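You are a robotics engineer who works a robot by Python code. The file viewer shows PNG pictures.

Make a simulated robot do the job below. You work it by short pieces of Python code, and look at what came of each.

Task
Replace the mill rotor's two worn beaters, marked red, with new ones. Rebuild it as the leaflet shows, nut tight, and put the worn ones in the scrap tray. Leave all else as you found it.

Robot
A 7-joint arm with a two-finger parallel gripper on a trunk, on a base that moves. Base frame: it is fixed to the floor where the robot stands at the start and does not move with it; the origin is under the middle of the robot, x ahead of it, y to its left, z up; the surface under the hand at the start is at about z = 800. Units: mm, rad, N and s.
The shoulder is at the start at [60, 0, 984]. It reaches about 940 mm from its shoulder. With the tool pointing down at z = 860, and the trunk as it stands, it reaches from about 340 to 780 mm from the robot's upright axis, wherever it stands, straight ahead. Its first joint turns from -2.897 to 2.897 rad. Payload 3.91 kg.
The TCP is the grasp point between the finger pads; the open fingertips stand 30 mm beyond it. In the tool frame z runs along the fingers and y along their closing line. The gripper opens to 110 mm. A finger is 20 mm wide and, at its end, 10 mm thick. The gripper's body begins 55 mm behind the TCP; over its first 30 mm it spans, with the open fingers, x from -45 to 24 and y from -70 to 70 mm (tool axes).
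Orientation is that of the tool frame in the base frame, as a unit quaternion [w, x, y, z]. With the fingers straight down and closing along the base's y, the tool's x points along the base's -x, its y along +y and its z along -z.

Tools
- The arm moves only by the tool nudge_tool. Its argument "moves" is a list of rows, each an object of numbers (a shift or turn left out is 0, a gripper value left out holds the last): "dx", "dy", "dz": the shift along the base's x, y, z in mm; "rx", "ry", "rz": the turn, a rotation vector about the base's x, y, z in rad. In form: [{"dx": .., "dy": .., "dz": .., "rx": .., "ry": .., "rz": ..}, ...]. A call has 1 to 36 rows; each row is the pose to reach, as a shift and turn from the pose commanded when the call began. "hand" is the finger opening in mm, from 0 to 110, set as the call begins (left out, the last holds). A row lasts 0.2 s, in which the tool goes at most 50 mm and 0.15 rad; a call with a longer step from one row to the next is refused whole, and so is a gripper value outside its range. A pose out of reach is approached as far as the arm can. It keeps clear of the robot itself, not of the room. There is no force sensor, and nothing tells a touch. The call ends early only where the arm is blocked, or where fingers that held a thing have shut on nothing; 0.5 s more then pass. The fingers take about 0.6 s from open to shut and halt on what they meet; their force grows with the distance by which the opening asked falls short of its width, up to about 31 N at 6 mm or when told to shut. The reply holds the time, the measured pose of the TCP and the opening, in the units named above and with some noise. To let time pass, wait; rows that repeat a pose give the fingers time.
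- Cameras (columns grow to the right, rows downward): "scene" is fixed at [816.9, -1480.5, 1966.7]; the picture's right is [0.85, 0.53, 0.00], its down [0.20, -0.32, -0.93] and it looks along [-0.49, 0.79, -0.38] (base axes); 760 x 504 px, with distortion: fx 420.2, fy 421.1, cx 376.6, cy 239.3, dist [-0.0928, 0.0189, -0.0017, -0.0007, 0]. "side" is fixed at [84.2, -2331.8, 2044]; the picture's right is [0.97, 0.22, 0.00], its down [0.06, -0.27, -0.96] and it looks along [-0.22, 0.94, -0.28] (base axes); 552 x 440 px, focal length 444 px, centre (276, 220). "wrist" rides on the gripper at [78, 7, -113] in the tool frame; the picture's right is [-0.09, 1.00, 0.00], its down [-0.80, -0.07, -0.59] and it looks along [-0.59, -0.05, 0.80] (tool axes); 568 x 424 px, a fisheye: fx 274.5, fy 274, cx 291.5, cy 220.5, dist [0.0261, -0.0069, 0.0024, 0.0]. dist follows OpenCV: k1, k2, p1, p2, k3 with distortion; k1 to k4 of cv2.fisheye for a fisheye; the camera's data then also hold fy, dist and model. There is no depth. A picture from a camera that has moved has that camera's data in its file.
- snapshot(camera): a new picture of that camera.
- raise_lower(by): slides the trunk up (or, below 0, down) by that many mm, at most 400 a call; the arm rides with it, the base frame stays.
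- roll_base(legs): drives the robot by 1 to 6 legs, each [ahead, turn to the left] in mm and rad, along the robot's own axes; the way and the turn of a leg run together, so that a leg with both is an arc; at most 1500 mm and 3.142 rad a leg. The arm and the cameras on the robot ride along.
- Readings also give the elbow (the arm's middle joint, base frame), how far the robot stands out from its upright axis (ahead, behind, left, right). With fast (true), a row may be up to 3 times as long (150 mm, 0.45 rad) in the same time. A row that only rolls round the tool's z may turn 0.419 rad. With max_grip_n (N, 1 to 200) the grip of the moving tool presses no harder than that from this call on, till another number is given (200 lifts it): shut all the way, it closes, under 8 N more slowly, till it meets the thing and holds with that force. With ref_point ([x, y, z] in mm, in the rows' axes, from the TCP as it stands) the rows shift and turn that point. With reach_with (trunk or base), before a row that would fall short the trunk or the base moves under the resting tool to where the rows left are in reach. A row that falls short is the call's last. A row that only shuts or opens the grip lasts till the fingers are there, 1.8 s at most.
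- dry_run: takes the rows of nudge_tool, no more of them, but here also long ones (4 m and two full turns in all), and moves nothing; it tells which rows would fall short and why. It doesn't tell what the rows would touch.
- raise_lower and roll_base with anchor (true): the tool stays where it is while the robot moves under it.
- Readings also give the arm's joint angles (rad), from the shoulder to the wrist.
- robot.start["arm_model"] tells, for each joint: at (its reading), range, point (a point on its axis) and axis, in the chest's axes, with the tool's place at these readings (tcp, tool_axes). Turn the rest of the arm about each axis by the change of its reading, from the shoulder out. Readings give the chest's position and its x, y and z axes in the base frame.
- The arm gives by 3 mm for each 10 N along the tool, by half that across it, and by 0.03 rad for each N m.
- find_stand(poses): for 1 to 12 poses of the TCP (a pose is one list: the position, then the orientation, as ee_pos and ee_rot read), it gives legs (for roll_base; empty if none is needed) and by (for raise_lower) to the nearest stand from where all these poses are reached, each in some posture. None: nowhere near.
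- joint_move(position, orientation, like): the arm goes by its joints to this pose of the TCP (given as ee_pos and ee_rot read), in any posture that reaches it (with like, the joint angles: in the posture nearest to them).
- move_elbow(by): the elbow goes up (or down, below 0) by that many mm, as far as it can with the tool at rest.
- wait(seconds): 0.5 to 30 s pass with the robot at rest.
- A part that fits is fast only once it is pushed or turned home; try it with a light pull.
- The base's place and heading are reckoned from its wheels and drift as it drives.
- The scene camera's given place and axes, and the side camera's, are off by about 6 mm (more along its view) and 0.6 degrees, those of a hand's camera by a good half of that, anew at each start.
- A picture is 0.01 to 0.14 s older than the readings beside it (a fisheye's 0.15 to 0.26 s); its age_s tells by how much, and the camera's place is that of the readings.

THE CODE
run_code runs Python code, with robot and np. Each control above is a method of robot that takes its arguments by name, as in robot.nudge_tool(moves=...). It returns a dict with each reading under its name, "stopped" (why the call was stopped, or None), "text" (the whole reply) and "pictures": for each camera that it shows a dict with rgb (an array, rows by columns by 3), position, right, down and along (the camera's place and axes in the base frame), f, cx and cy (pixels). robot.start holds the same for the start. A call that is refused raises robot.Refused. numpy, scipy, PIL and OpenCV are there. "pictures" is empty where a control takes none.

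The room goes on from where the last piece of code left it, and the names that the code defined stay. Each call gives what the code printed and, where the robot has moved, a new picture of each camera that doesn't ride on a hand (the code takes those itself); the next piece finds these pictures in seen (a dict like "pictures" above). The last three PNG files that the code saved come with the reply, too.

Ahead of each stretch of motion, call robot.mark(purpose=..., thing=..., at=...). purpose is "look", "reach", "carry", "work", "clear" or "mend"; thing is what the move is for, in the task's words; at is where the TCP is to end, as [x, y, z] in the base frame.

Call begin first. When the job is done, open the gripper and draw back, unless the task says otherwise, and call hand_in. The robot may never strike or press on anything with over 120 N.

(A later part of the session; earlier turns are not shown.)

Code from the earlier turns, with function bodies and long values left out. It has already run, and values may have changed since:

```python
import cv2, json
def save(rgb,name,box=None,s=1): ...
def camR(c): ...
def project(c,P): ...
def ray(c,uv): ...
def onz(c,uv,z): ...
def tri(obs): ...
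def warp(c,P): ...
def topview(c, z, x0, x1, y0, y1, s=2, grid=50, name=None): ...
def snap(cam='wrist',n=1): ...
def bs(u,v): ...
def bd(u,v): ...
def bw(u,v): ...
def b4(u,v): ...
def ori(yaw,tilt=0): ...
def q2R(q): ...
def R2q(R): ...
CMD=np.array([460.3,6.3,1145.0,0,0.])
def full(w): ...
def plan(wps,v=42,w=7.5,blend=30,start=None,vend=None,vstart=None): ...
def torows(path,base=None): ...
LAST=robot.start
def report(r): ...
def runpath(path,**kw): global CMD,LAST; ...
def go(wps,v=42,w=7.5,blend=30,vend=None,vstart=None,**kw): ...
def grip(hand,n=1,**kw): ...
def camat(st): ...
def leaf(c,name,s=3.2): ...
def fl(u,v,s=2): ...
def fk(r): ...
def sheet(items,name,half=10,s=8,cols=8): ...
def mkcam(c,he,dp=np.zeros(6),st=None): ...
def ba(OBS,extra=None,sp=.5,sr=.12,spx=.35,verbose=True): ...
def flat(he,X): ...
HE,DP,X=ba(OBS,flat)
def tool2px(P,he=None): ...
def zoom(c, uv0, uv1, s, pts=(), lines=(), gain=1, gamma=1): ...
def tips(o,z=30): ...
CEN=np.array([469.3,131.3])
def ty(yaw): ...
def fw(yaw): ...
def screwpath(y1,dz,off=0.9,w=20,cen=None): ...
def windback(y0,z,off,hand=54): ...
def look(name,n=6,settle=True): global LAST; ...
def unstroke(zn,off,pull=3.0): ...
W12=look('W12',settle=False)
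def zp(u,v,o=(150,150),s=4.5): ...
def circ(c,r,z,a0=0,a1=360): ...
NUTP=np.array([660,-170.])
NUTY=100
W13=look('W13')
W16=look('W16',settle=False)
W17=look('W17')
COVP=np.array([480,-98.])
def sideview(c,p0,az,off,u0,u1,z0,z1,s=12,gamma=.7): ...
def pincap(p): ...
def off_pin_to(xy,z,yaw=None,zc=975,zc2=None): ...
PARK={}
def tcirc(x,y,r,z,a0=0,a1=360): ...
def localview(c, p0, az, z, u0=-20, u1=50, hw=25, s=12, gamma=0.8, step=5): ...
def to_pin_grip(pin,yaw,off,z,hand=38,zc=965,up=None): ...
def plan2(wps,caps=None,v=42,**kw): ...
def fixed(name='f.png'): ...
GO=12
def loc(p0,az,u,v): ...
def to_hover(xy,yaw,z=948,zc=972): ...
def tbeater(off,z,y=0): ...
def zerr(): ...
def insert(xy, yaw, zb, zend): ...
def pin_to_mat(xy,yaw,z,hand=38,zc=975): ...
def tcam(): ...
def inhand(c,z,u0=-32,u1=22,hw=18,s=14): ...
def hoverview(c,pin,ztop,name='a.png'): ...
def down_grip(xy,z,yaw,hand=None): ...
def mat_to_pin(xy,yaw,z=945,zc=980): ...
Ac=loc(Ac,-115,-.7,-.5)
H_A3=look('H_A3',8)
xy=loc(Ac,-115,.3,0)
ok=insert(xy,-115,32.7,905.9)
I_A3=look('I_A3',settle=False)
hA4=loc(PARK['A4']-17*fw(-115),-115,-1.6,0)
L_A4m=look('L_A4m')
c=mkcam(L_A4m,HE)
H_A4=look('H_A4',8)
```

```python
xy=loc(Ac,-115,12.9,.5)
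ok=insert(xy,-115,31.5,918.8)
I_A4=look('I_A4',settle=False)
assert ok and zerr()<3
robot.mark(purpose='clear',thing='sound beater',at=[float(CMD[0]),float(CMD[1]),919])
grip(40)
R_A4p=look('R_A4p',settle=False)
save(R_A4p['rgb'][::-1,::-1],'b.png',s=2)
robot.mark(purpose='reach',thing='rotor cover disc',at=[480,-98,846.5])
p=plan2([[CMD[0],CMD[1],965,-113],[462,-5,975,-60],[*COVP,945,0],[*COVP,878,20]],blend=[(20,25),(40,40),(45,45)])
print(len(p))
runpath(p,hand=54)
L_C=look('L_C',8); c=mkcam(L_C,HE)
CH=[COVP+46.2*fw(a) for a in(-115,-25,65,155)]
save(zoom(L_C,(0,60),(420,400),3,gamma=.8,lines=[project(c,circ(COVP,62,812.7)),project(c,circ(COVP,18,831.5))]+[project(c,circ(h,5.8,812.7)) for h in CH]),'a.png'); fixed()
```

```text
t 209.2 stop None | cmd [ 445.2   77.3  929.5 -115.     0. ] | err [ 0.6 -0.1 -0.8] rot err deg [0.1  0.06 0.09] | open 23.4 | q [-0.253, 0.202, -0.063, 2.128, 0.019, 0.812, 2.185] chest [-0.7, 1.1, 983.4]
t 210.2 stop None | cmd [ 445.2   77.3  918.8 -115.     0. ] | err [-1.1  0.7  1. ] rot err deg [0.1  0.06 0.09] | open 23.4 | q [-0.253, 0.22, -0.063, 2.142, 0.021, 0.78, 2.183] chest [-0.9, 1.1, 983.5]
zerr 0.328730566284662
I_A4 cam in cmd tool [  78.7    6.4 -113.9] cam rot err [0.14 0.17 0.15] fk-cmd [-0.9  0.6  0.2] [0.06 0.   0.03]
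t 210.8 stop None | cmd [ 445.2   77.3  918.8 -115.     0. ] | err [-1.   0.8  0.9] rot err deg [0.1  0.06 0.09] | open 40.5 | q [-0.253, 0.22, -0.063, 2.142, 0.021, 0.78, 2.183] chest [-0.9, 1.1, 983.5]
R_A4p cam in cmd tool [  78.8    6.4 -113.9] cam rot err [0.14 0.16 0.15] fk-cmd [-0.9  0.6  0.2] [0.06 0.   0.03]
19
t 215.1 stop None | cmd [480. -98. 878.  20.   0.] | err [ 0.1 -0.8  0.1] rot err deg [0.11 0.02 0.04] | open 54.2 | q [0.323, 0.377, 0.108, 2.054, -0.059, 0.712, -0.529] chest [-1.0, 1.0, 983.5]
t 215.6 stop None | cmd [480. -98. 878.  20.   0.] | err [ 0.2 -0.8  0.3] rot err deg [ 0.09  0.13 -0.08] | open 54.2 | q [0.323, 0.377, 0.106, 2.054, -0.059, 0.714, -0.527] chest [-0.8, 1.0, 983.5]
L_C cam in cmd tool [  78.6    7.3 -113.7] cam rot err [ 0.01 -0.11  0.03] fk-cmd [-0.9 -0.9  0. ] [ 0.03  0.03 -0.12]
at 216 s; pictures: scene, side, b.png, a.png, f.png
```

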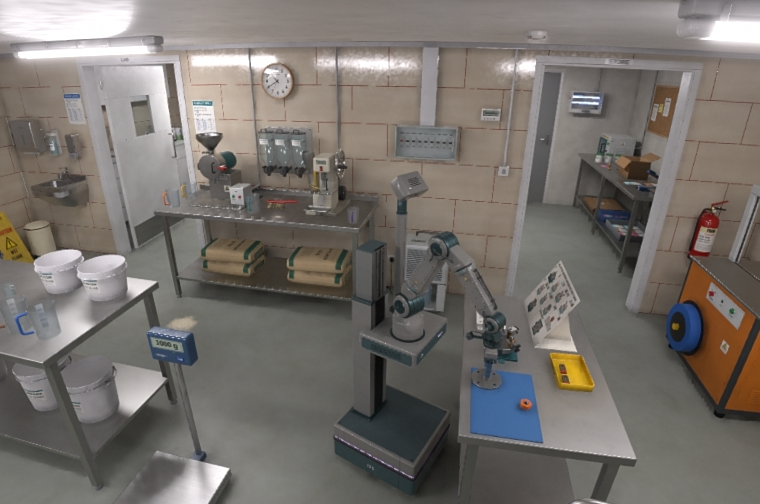

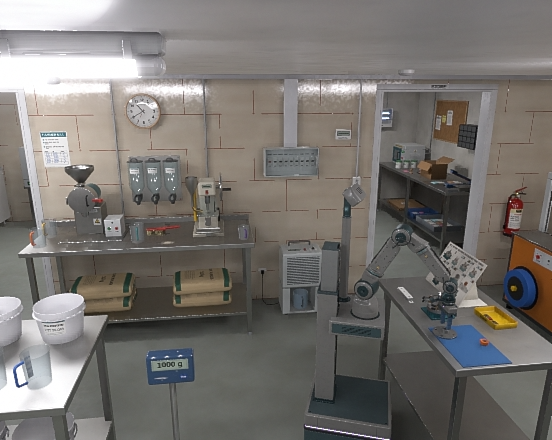

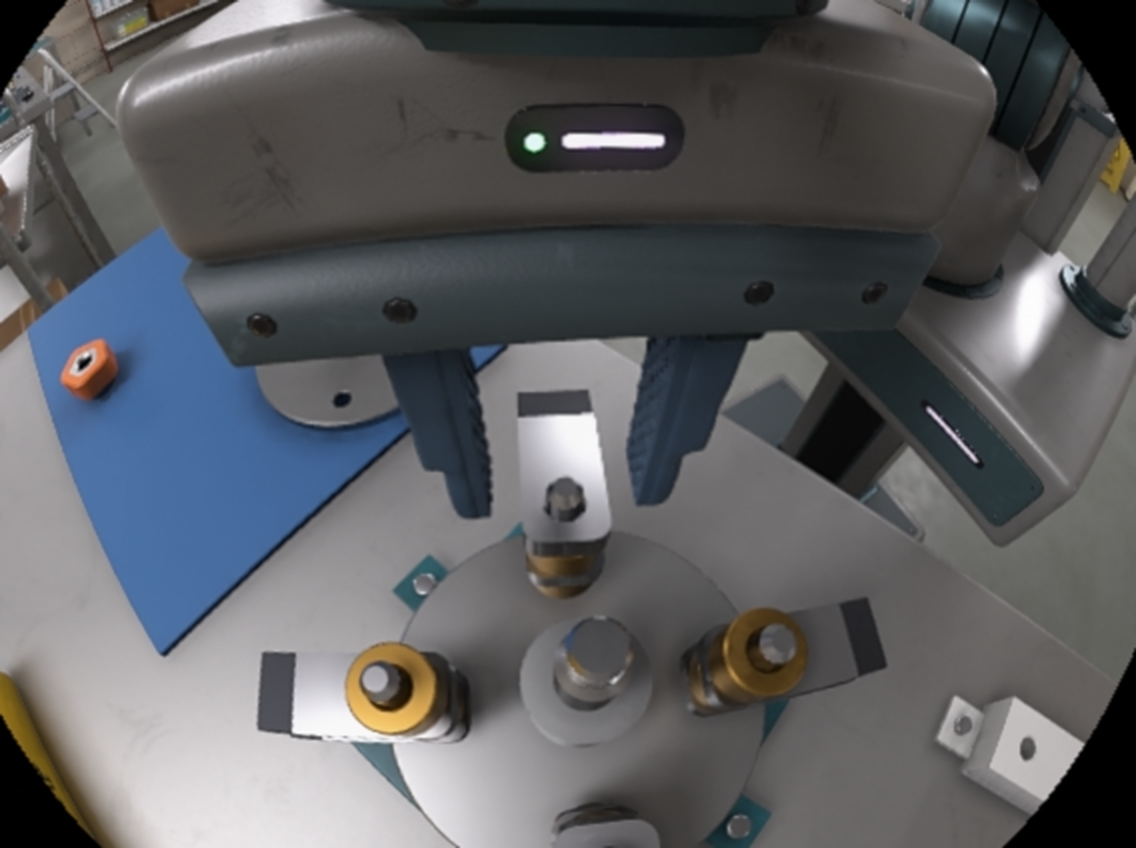

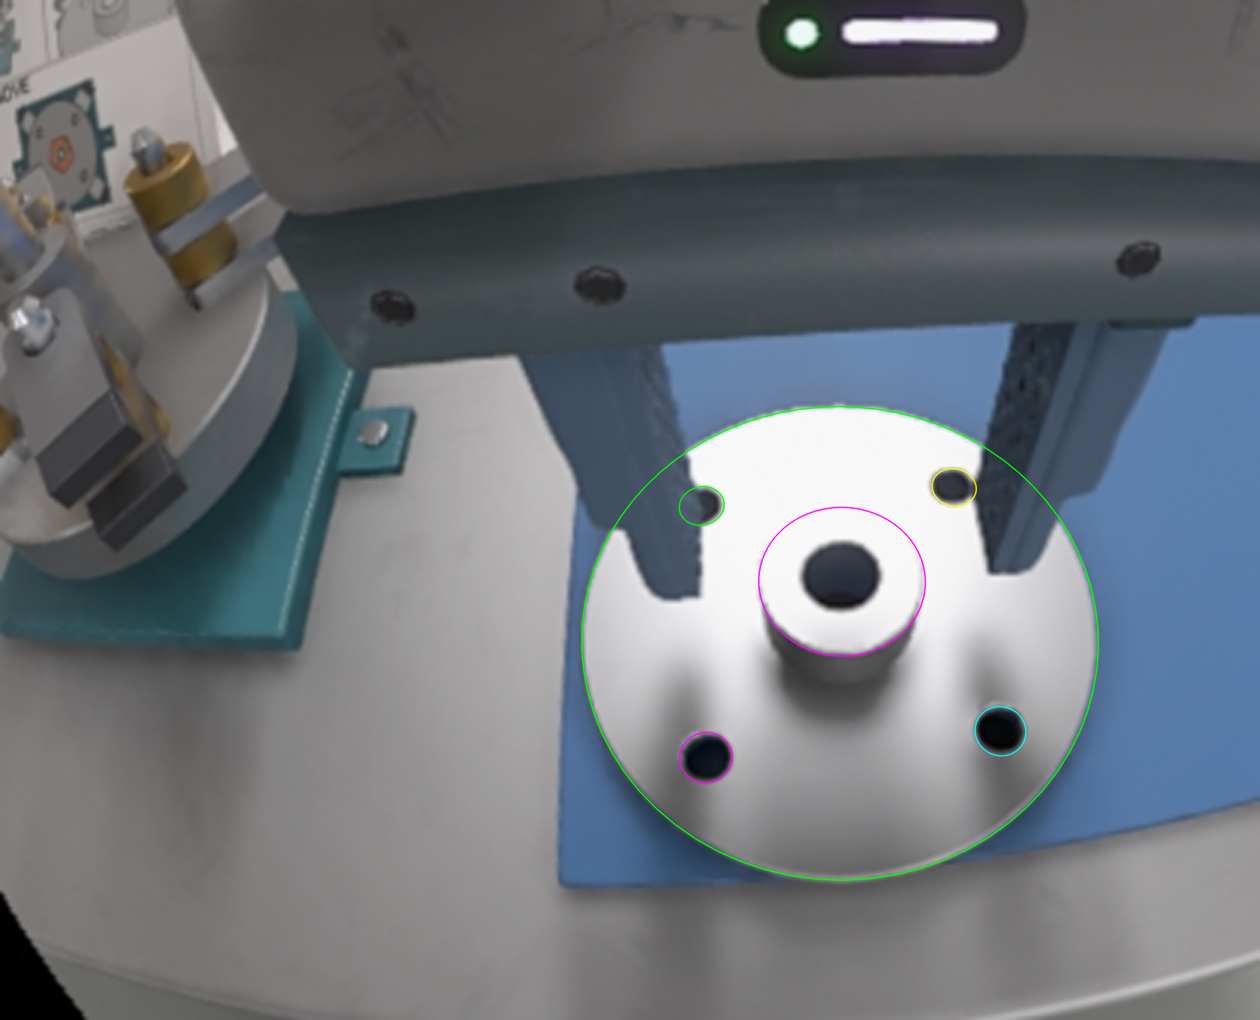

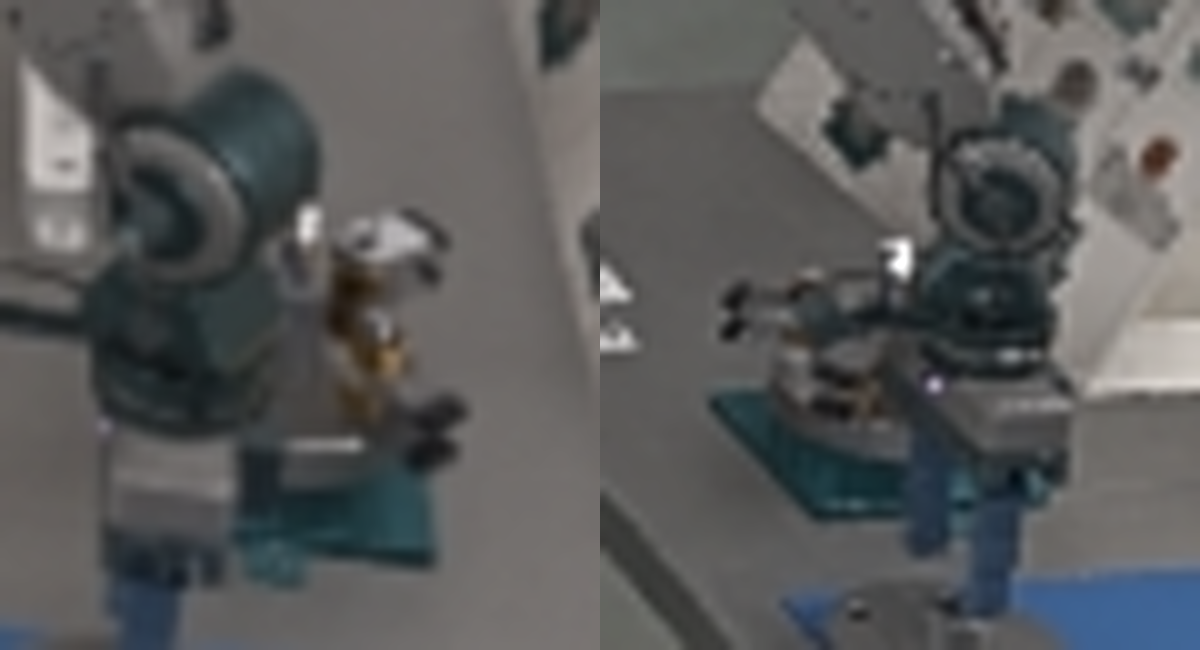

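```python
go([[*COVP,846.5,20]],v=16); assert zerr()<2.5
grip(0); assert 34<LAST['opening']<38
robot.mark(purpose='carry',thing='rotor cover disc',at=[469.3,131.3,937])
runpath(plan2([[*COVP,1000,20],[*CEN,1008,20],[*CEN,996,20]],blend=[(80,70),(40,11)],v=38,v1=.1))
H_C=look('H_C',8)
def cmp(a,b,box0,box1,s):
    A_=cv2.cvtColor(zoom(a,box0,box1,s,gamma=.7),cv2.COLOR_RGB2GRAY); B_=cv2.cvtColor(zoom(b,box0,box1,s,gamma=.7),cv2.COLOR_RGB2GRAY)
    return np.dstack([A_,B_,B_])
save(cmp(W17,H_C,(160,165),(420,395),5),'a.png')
def shift(a,b,u,v,h=12):
    # flipped px; returns displacement of b relative to a
    ga=cv2.cvtColor(np.ascontiguousarray(a['rgb'][::-1,::-1]),cv2.COLOR_RGB2GRAY).astype(np.float32); gb=cv2.cvtColor(np.ascontiguousarray(b['rgb'][::-1,::-1]),cv2.COLOR_RGB2GRAY).astype(np.float32)
    M=np.array([[1,0,u-h],[0,1,v-h]],np.float32)
    cc,M=cv2.findTransformECC(ga[v-h:v+h,u-h:u+h].copy(),gb,M,cv2.MOTION_TRANSLATION,(3,100,1e-6),None,1)
    return np.round(M[:,2]-[u-h,v-h],2),round(cc,3)
for n,u,v,h in[('holeL',227,299,15),('holeR',343,288,15),('bore',281,227,19),('beatD',208,362,16),('beatA',367,340,12),('tab',202,320,9),('mat',382,216,10)]: print(n,shift(W17,H_C,u,v,h))
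```

```text
t 216.8 stop None | cmd [480.  -98.  846.5  20.    0. ] | err [ 0.3 -0.7  1.2] rot err deg [ 0.09  0.13 -0.08] | open 54.2 | q [0.314, 0.438, 0.099, 2.075, -0.07, 0.634, -0.518] chest [-0.8, 1.0, 983.5]
t 217.8 stop None | cmd [480.  -98.  846.5  20.    0. ] | err [ 0.3 -0.7  1.3] rot err deg [ 0.09  0.13 -0.08] | open 35.6 | q [0.314, 0.438, 0.099, 2.075, -0.07, 0.634, -0.518] chest [-0.9, 1.0, 983.5]
t 220.7 stop None | cmd [469.3 131.3 996.   20.    0. ] | err [1.4 1.2 0.9] rot err deg [ 0.09  0.13 -0.08] | open 35.6 | q [-0.038, 0.201, 0.307, 1.916, -0.068, 1.035, 0.026] chest [-0.5, 1.2, 983.5]
t 221.2 stop None | cmd [469.3 131.3 996.   20.    0. ] | err [0.2 0.3 1.5] rot err deg [ 0.09  0.13 -0.08] | open 35.6 | q [-0.04, 0.201, 0.307, 1.918, -0.07, 1.031, 0.026] chest [-0.5, 1.2, 983.5]
H_C cam in cmd tool [  78.8    7.1 -114. ] cam rot err [-0.06  0.05 -0.05] fk-cmd [-0.5  1.1  0.5] [ 0.05 -0.07  0.1 ]
holeL (array([ 0.38, -0.11]), 0.978)
holeR (array([-0.19, -0.28]), 0.994)
bore (array([-0.06,  0.06]), 0.999)
beatD (array([1.25, 0.13]), 0.998)
beatA (array([0.53, 0.59]), 0.996)
tab (array([0.78, 0.2 ]), 0.994)
mat (array([-0.05,  0.05]), 0.999)
at 221 s; pictures: scene, side, a.png
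```

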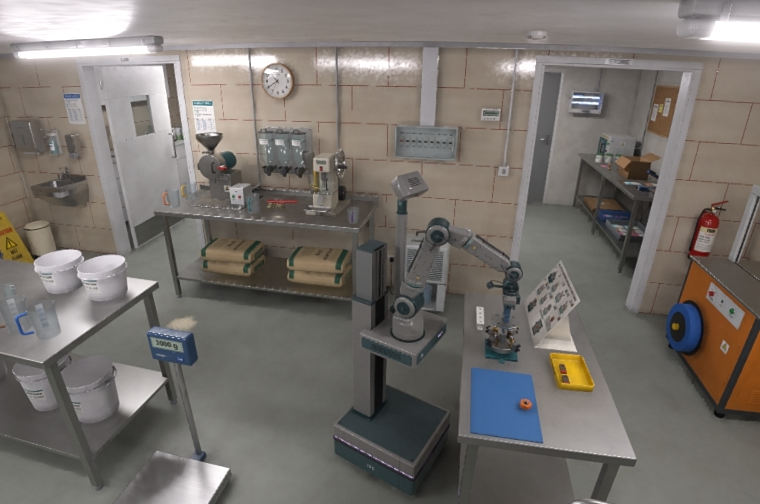

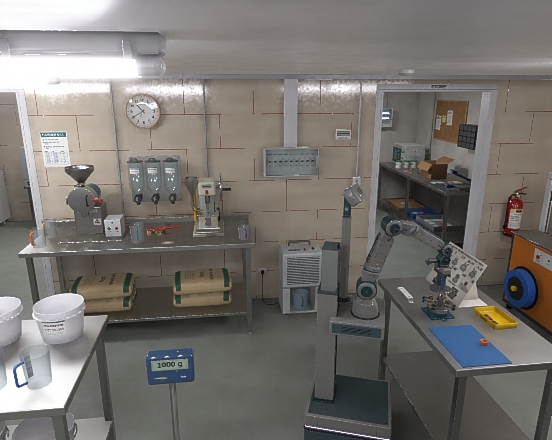

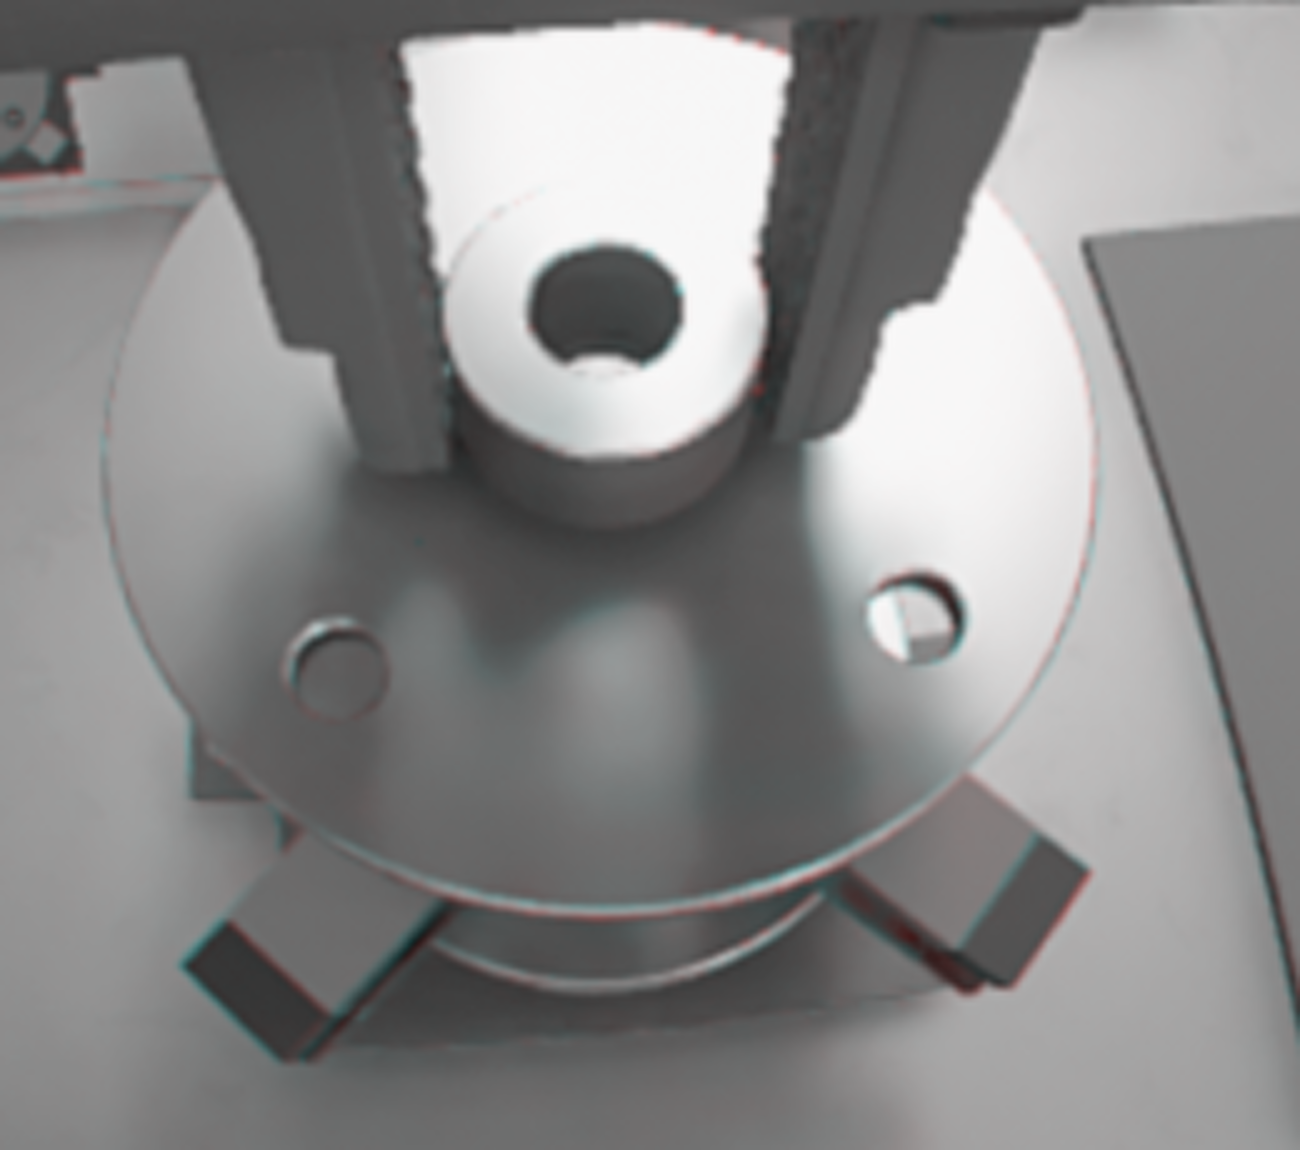

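```python
xy=loc(CEN,20,0,-.4)
runpath(plan2([[*xy,955,20.2]],v=8,v0=.6,v1=.4)); print(zerr())
assert zerr()<2.2 and not LAST['stopped']
I_C1=look('I_C1',settle=False)
runpath(plan2([[*xy,935.5,20.2]],v=5,v0=.6,v1=.3)); print(zerr())
I_C2=look('I_C2')
save(cmp(W16,I_C2,(160,165),(420,395),5),'a.png'); save(zoom(I_C2,(160,165),(420,395),5,gamma=.8),'b.png')
```

```text
t 222.8 stop None | cmd [469.4 130.9 955.   20.2   0. ] | err [-0.3 -0.  -0.5] rot err deg [ 0.09  0.13 -0.28] | open 35.6 | q [-0.049, 0.255, 0.298, 1.979, -0.093, 0.922, 0.045] chest [-0.5, 1.2, 983.5]
-0.5268699336545524
I_C1 cam in cmd tool [  77.3    7.6 -113.2] cam rot err [-0.1  0.1 -0.2] fk-cmd [-0.6  0.1 -0.1] [-0.04  0.11 -0.19]
t 224.2 stop None | cmd [469.4 130.9 935.5  20.2   0. ] | err [ 0.4 -0.   2.5] rot err deg [ 0.09  0.13 -0.28] | open 35.6 | q [-0.054, 0.281, 0.293, 2.002, -0.103, 0.873, 0.054] chest [-1.0, 1.2, 983.6]
2.041949555371616
t 224.7 stop None | cmd [469.4 130.9 935.5  20.2   0. ] | err [ 0.4 -0.   2.5] rot err deg [ 0.09  0.13 -0.28] | open 35.6 | q [-0.054, 0.279, 0.293, 2.004, -0.103, 0.873, 0.056] chest [-0.8, 1.1, 983.5]
I_C2 cam in cmd tool [  79.     6.9 -116. ] cam rot err [-0.04  0.08 -0.25] fk-cmd [-1.4 -0.4  2.2] [ 0.03  0.04 -0.36]
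at 225 s; pictures: scene, side, a.png, b.png
```

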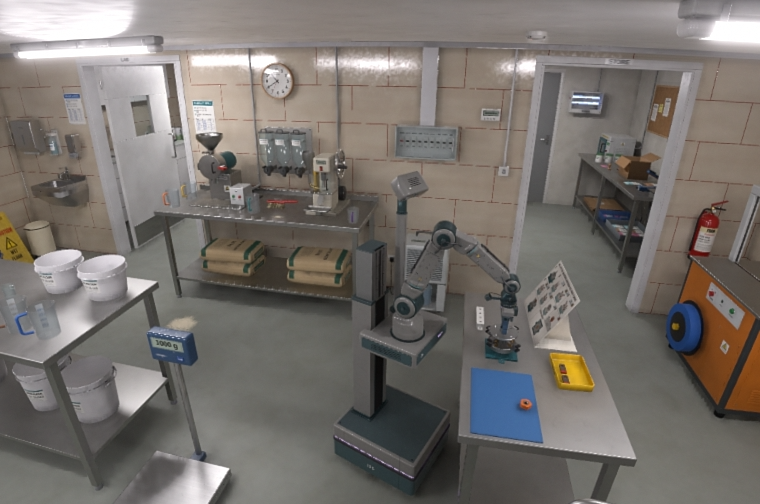

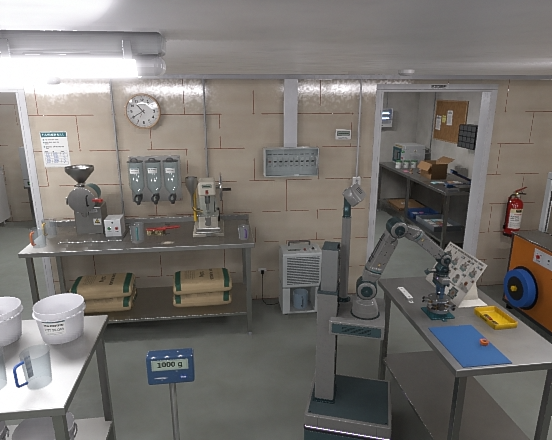

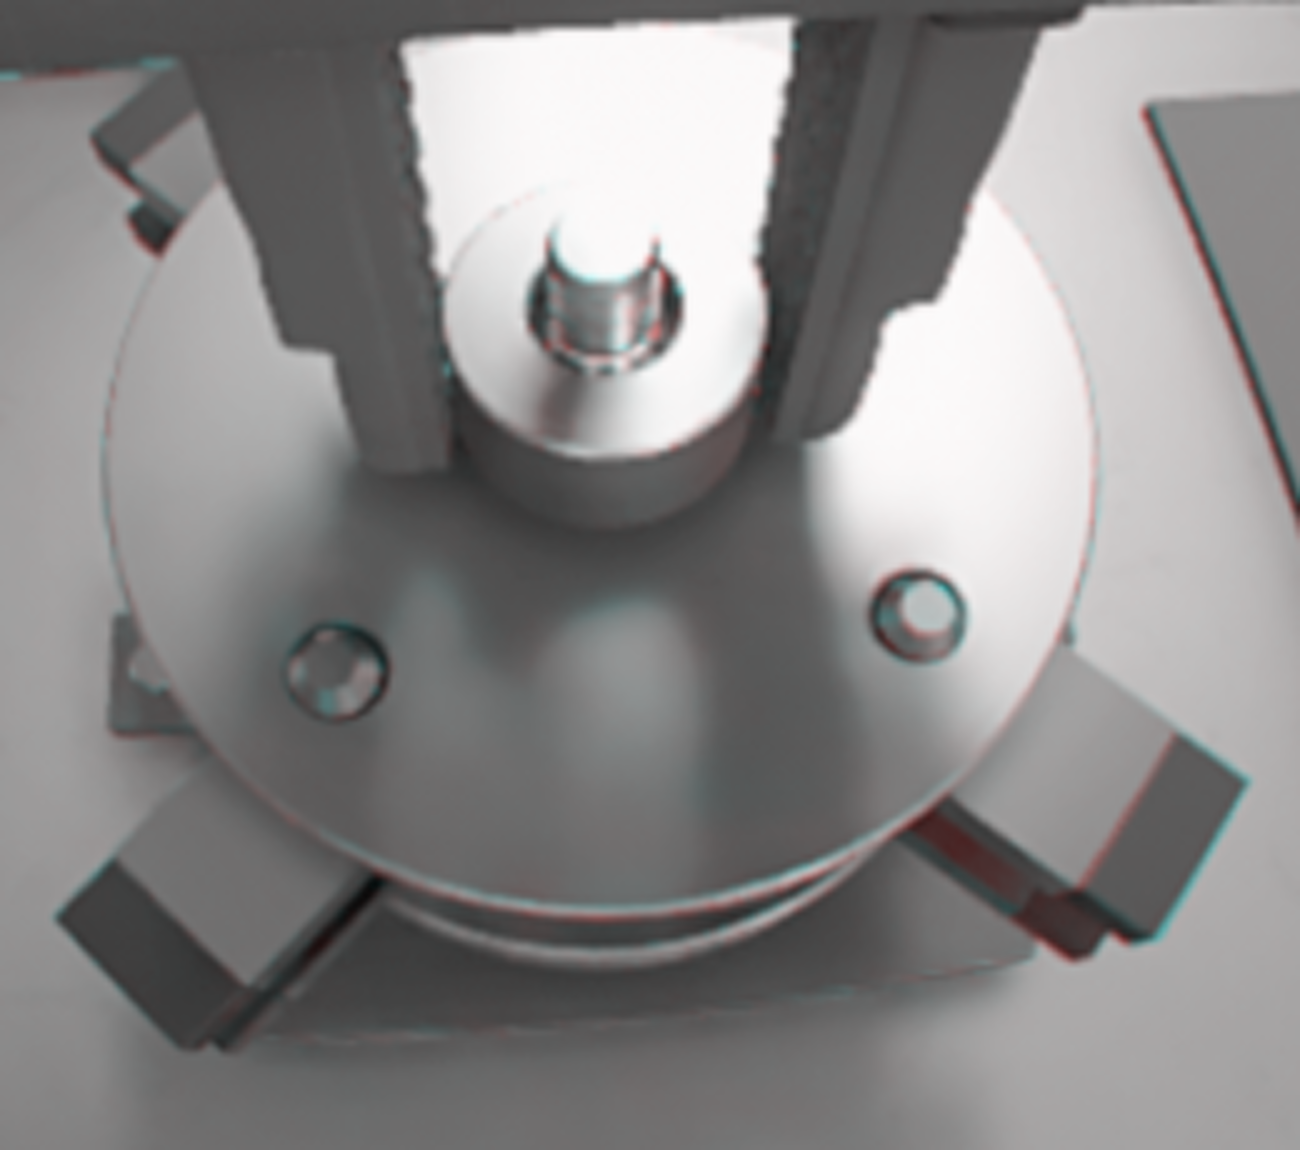

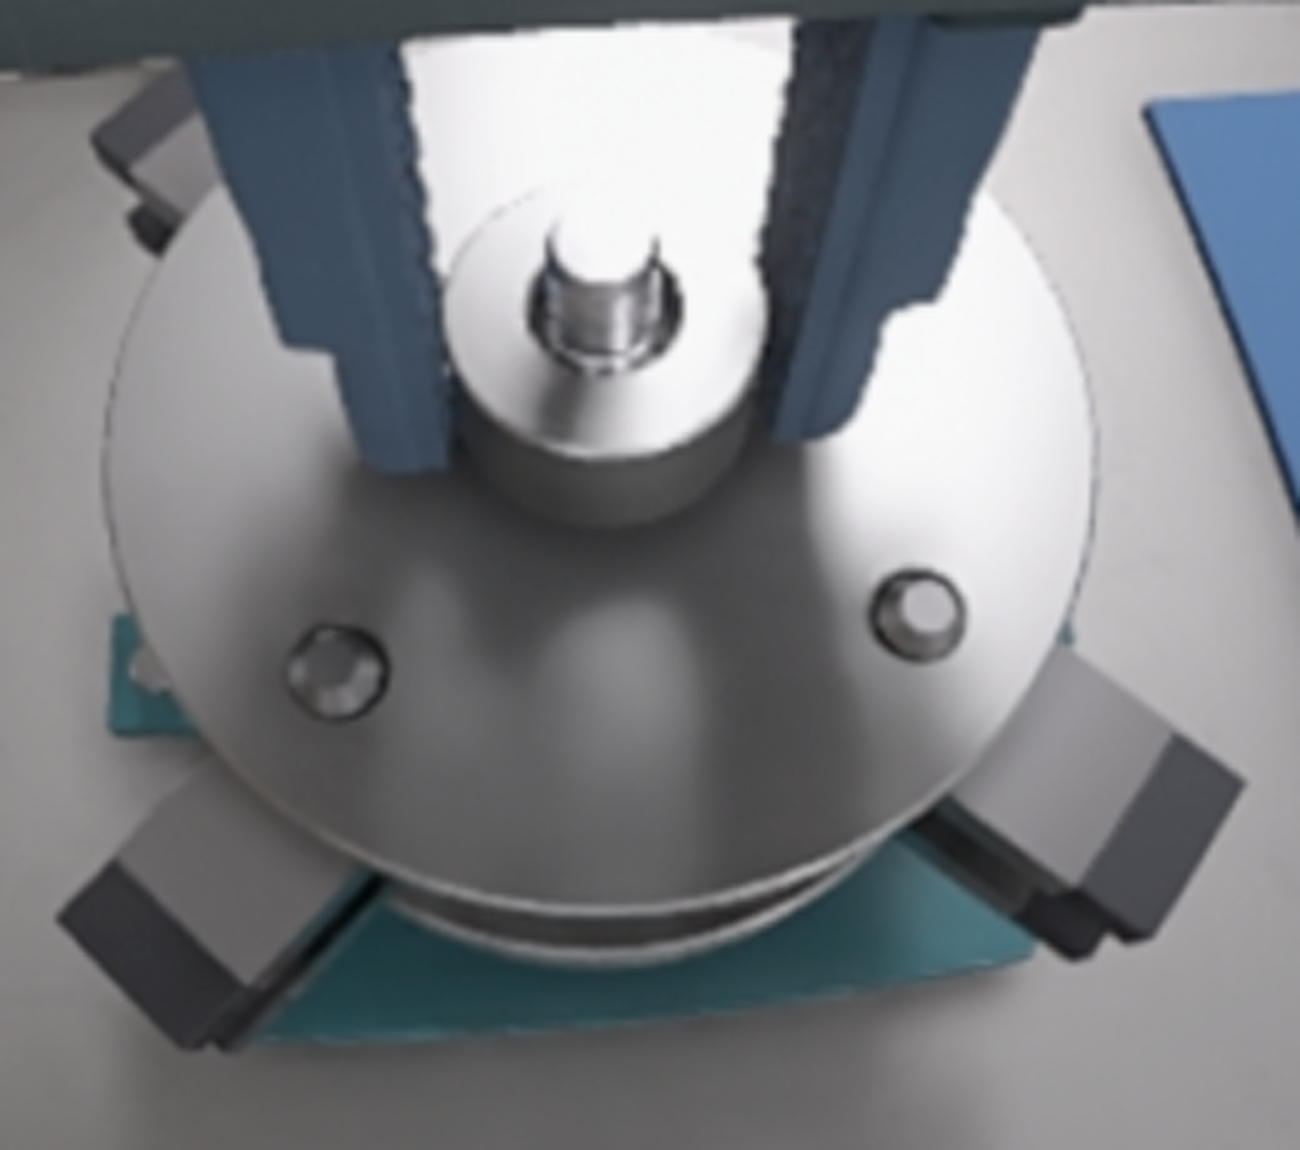

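```python
robot.mark(purpose='clear',thing='rotor cover disc',at=[469.4,130.9,937.5])
runpath([full([CMD[0],CMD[1],937.5,20.2])]*2,hand=56)
robot.mark(purpose='reach',thing='nut',at=[660,-170,841.2])
runpath(plan2([[CMD[0],CMD[1],1000,23],[*NUTP,935,96],[*NUTP,872,NUTY]],blend=[(25,40),(70,50)]))
L_N=look('L_N',8); c=mkcam(L_N,HE)
save(np.hstack([localview(c,NUTP,100,827.6,u0=-27,u1=27,hw=27),localview(mkcam(W13,HE),NUTP,100,875-13.6,u0=-27,u1=27,hw=27)]),'a.png')
```

```text
t 225.2 stop None | cmd [469.4 130.9 937.5  20.2   0. ] | err [ 0.6 -1.1  1.5] rot err deg [ 0.11  0.02 -0.28] | open 55.9 | q [-0.054, 0.281, 0.293, 2.002, -0.103, 0.871, 0.054] chest [-0.8, 1.1, 983.6]
t 228.5 stop None | cmd [ 660. -170.  872.  100.    0.] | err [ 0.8 -1.6 -0.8] rot err deg [ 0.09 -0.07 -0.18] | open 55.9 | q [0.503, 0.843, 0.394, 1.283, -0.332, 1.079, -1.812] chest [-0.8, 1.0, 983.7]
t 229.0 stop None | cmd [ 660. -170.  872.  100.    0.] | err [ 0.9 -1.5 -0.4] rot err deg [ 0.01 -0.16 -0.34] | open 55.9 | q [0.503, 0.841, 0.394, 1.283, -0.332, 1.079, -1.812] chest [-0.8, 0.9, 983.7]
L_N cam in cmd tool [  77.2    7.2 -113.2] cam rot err [ 0.05 -0.28 -0.2 ] fk-cmd [-1.  -0.5  0.9] [-0.09 -0.09 -0.3 ]
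at 229 s; pictures: scene, side, a.png
```

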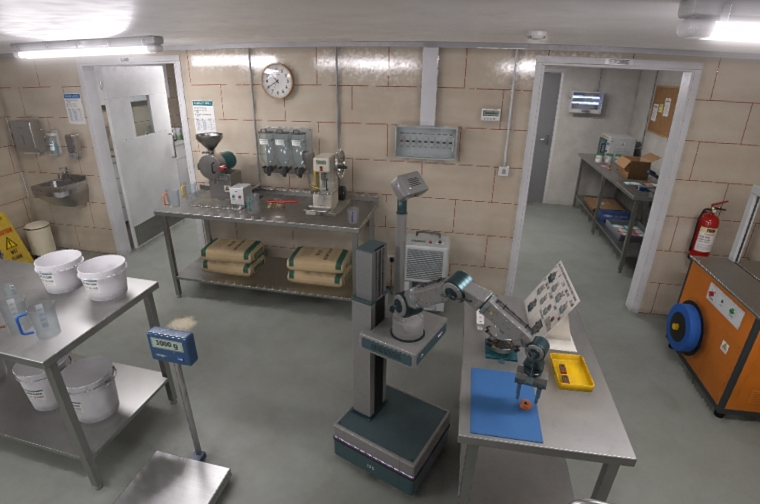

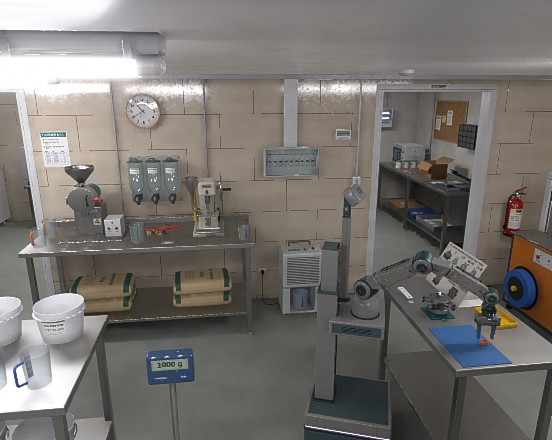

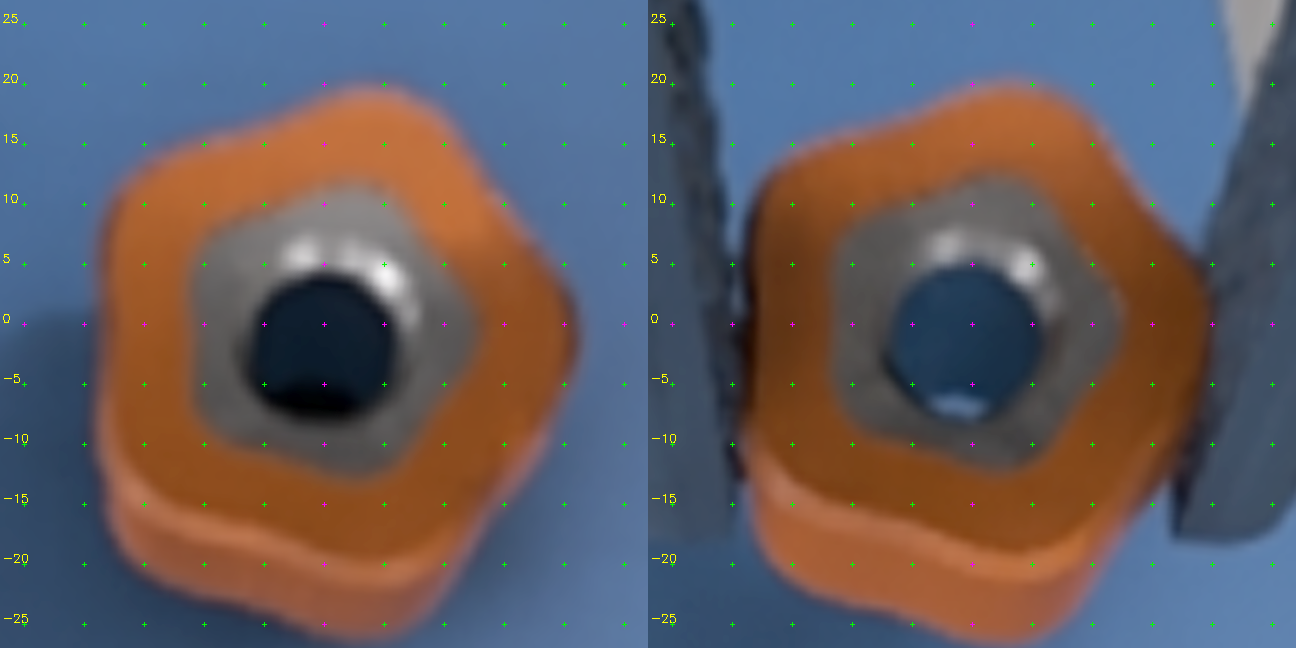

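```python
go([[*loc(NUTP,100,-.5,-.6),841.2,100]],v=16); assert zerr()<2.5
grip(0); assert 37<LAST['opening']<41
xy=CEN-.6*ty(182)
robot.mark(purpose='carry',thing='nut',at=[*map(float,xy),968])
runpath(plan2([[CMD[0],CMD[1],940,104],[*xy,1012,179],[*xy,988,182]],blend=[(70,70),(45,22)],v1=.1))
H_N=look('H_N',8); c=mkcam(H_N,HE)
row1=np.hstack([localview(c,X[k][:2],182,903.3,u0=-12,u1=12,hw=12,s=14) for k in 'ABC'])
row2=np.hstack([localview(mkcam(v,HE,st=[0,0,0,0,0]),(0,0),0,-13.6,u0=-27,u1=22,hw=21,s=12) for v in(H_N,W12)])
save(np.vstack([row1,row2]),'a.png')
save(zoom(H_N,(180,180),(390,385),5.5,lines=[project(c,circ(CEN,62,903)),project(c,circ(CEN,18,903,-90,90)),project(c,circ(CEN,18,922.5,-90,90))],gamma=.8),'b.png')
```

```text
t 230.2 stop None | cmd [ 660.7 -170.4  841.2  100.     0. ] | err [ 0.  -1.   0.2] rot err deg [ 0.01 -0.16 -0.34] | open 55.9 | q [0.497, 0.885, 0.382, 1.297, -0.346, 1.025, -1.803] chest [-0.8, 0.9, 983.7]
t 230.7 stop None | cmd [ 660.7 -170.4  841.2  100.     0. ] | err [ 0.  -0.8  0.1] rot err deg [-0.15 -0.18 -0.02] | open 38.8 | q [0.497, 0.885, 0.384, 1.297, -0.347, 1.023, -1.806] chest [-0.8, 0.9, 983.7]
t 234.0 stop None | cmd [469.3 131.9 988.  182.    0. ] | err [1.2 0.  0.6] rot err deg [-0.23 -0.   -0.28] | open 38.8 | q [0.454, 0.307, 0.911, 1.929, -0.283, 1.042, -2.594] chest [-0.8, 1.2, 983.7]
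t 234.5 stop None | cmd [469.3 131.9 988.  182.    0. ] | err [ 1.3 -0.3  0.9] rot err deg [-0.23 -0.   -0.28] | open 38.8 | q [0.456, 0.305, 0.911, 1.929, -0.283, 1.042, -2.594] chest [-0.8, 1.1, 983.7]
H_N cam in cmd tool [  79.6    6.6 -113.5] cam rot err [-0.16 -0.   -0.24] fk-cmd [-0.4  0.7  0.2] [-0.26  0.02 -0.26]
at 234 s; pictures: scene, side, a.png, b.png
```

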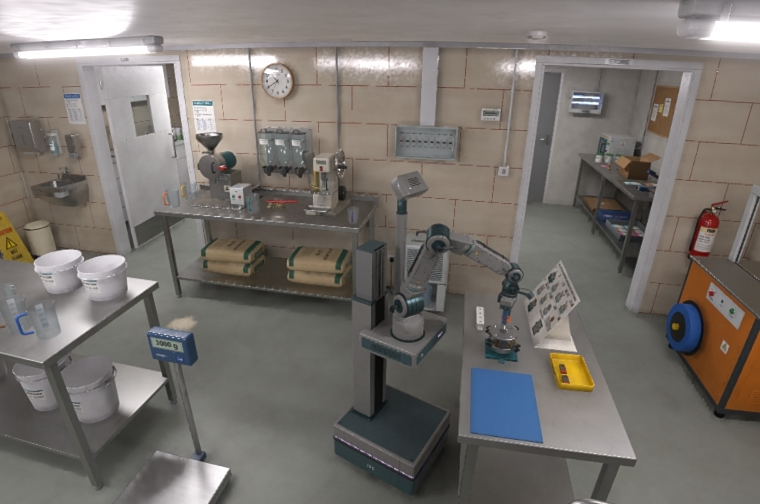

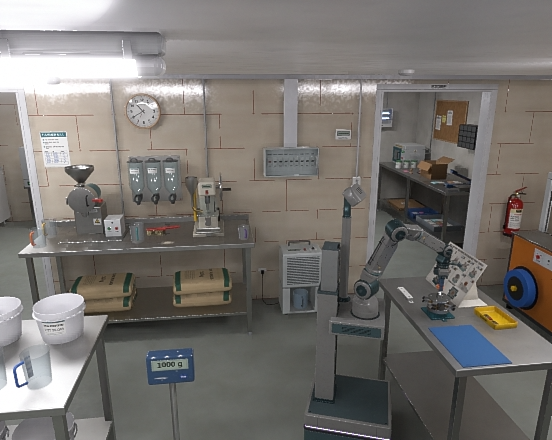

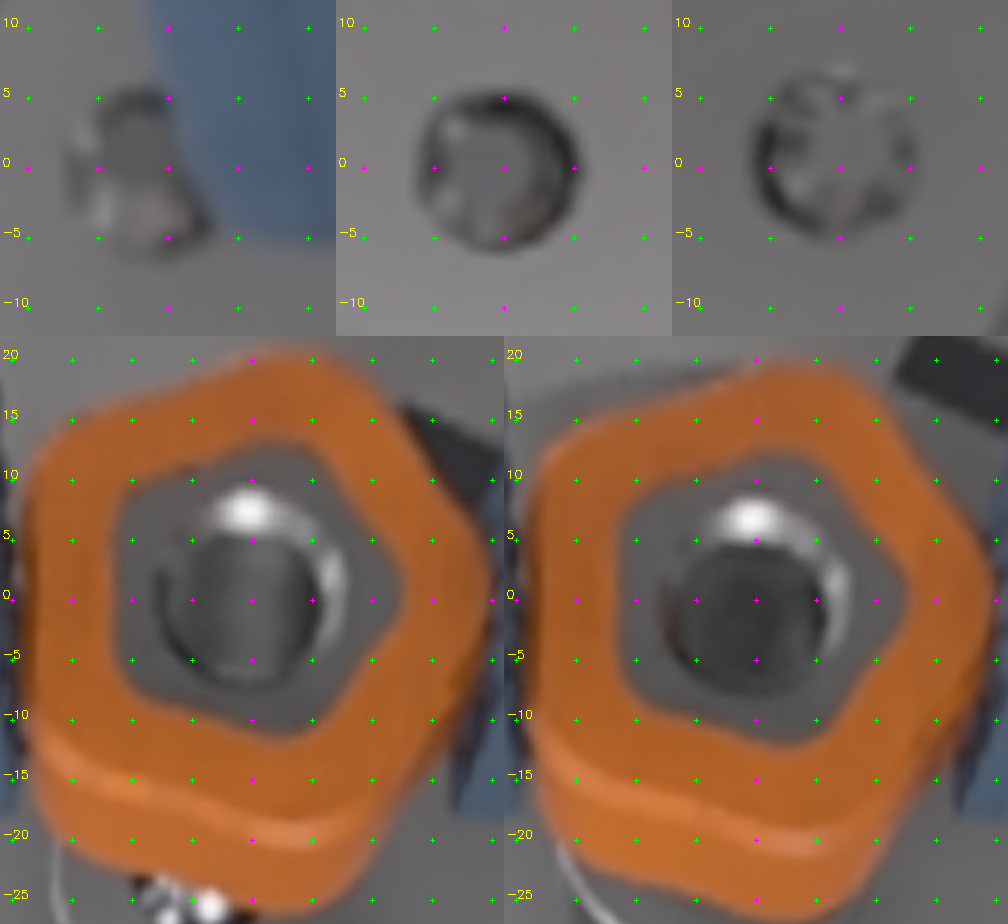

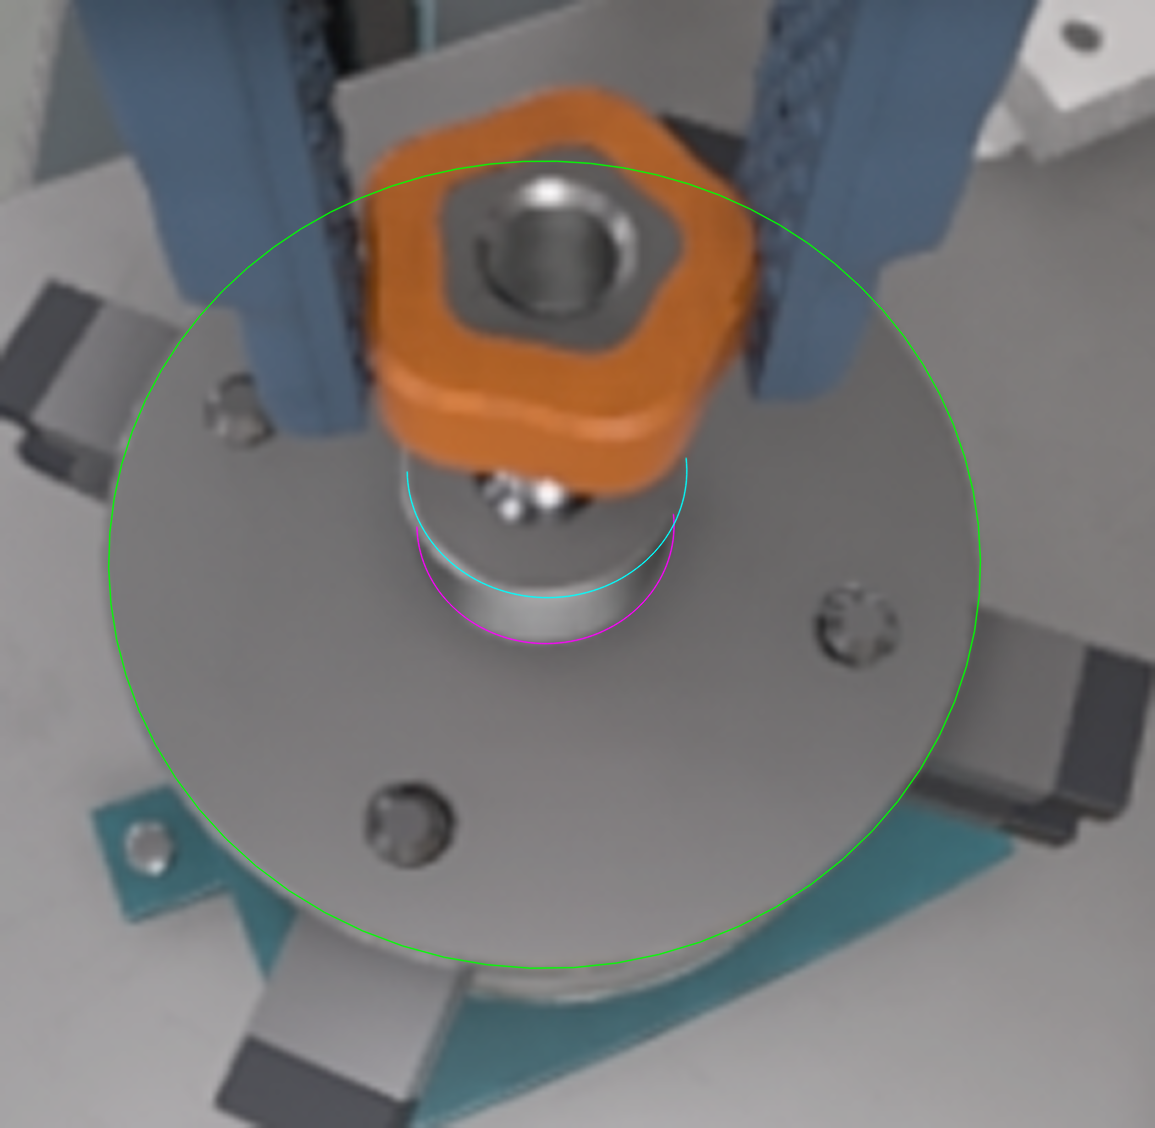

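```python
CEN2=np.array([469.3,130.8])
def nutxy(yaw,u,v): return CEN2-u*fw(yaw)-v*ty(yaw)
xy=nutxy(182,.6,.6)
runpath(plan2([[*xy,980,182],[*xy,966,182]],v=6,blend=4,v0=.6,v1=.3)); print(zerr())
I_N=look('I_N',settle=False)
save(zoom(I_N,(150,150),(420,400),4.5,gamma=.8),'a.png')
```

```text
t 235.6 stop None | cmd [469.9 131.4 966.  182.    0. ] | err [-0.9 -0.5  1.5] rot err deg [-0.12  0.11 -0.28] | open 38.8 | q [0.438, 0.337, 0.894, 1.96, -0.312, 0.991, -2.569] chest [-1.0, 1.1, 983.7]
1.1402490131040395
I_N cam in cmd tool [  77.4    7.5 -113.6] cam rot err [ 0.01  0.05 -0.31] fk-cmd [-1.2  1.3  1.3] [-0.01  0.14 -0.26]
at 236 s; pictures: scene, side, a.png
```

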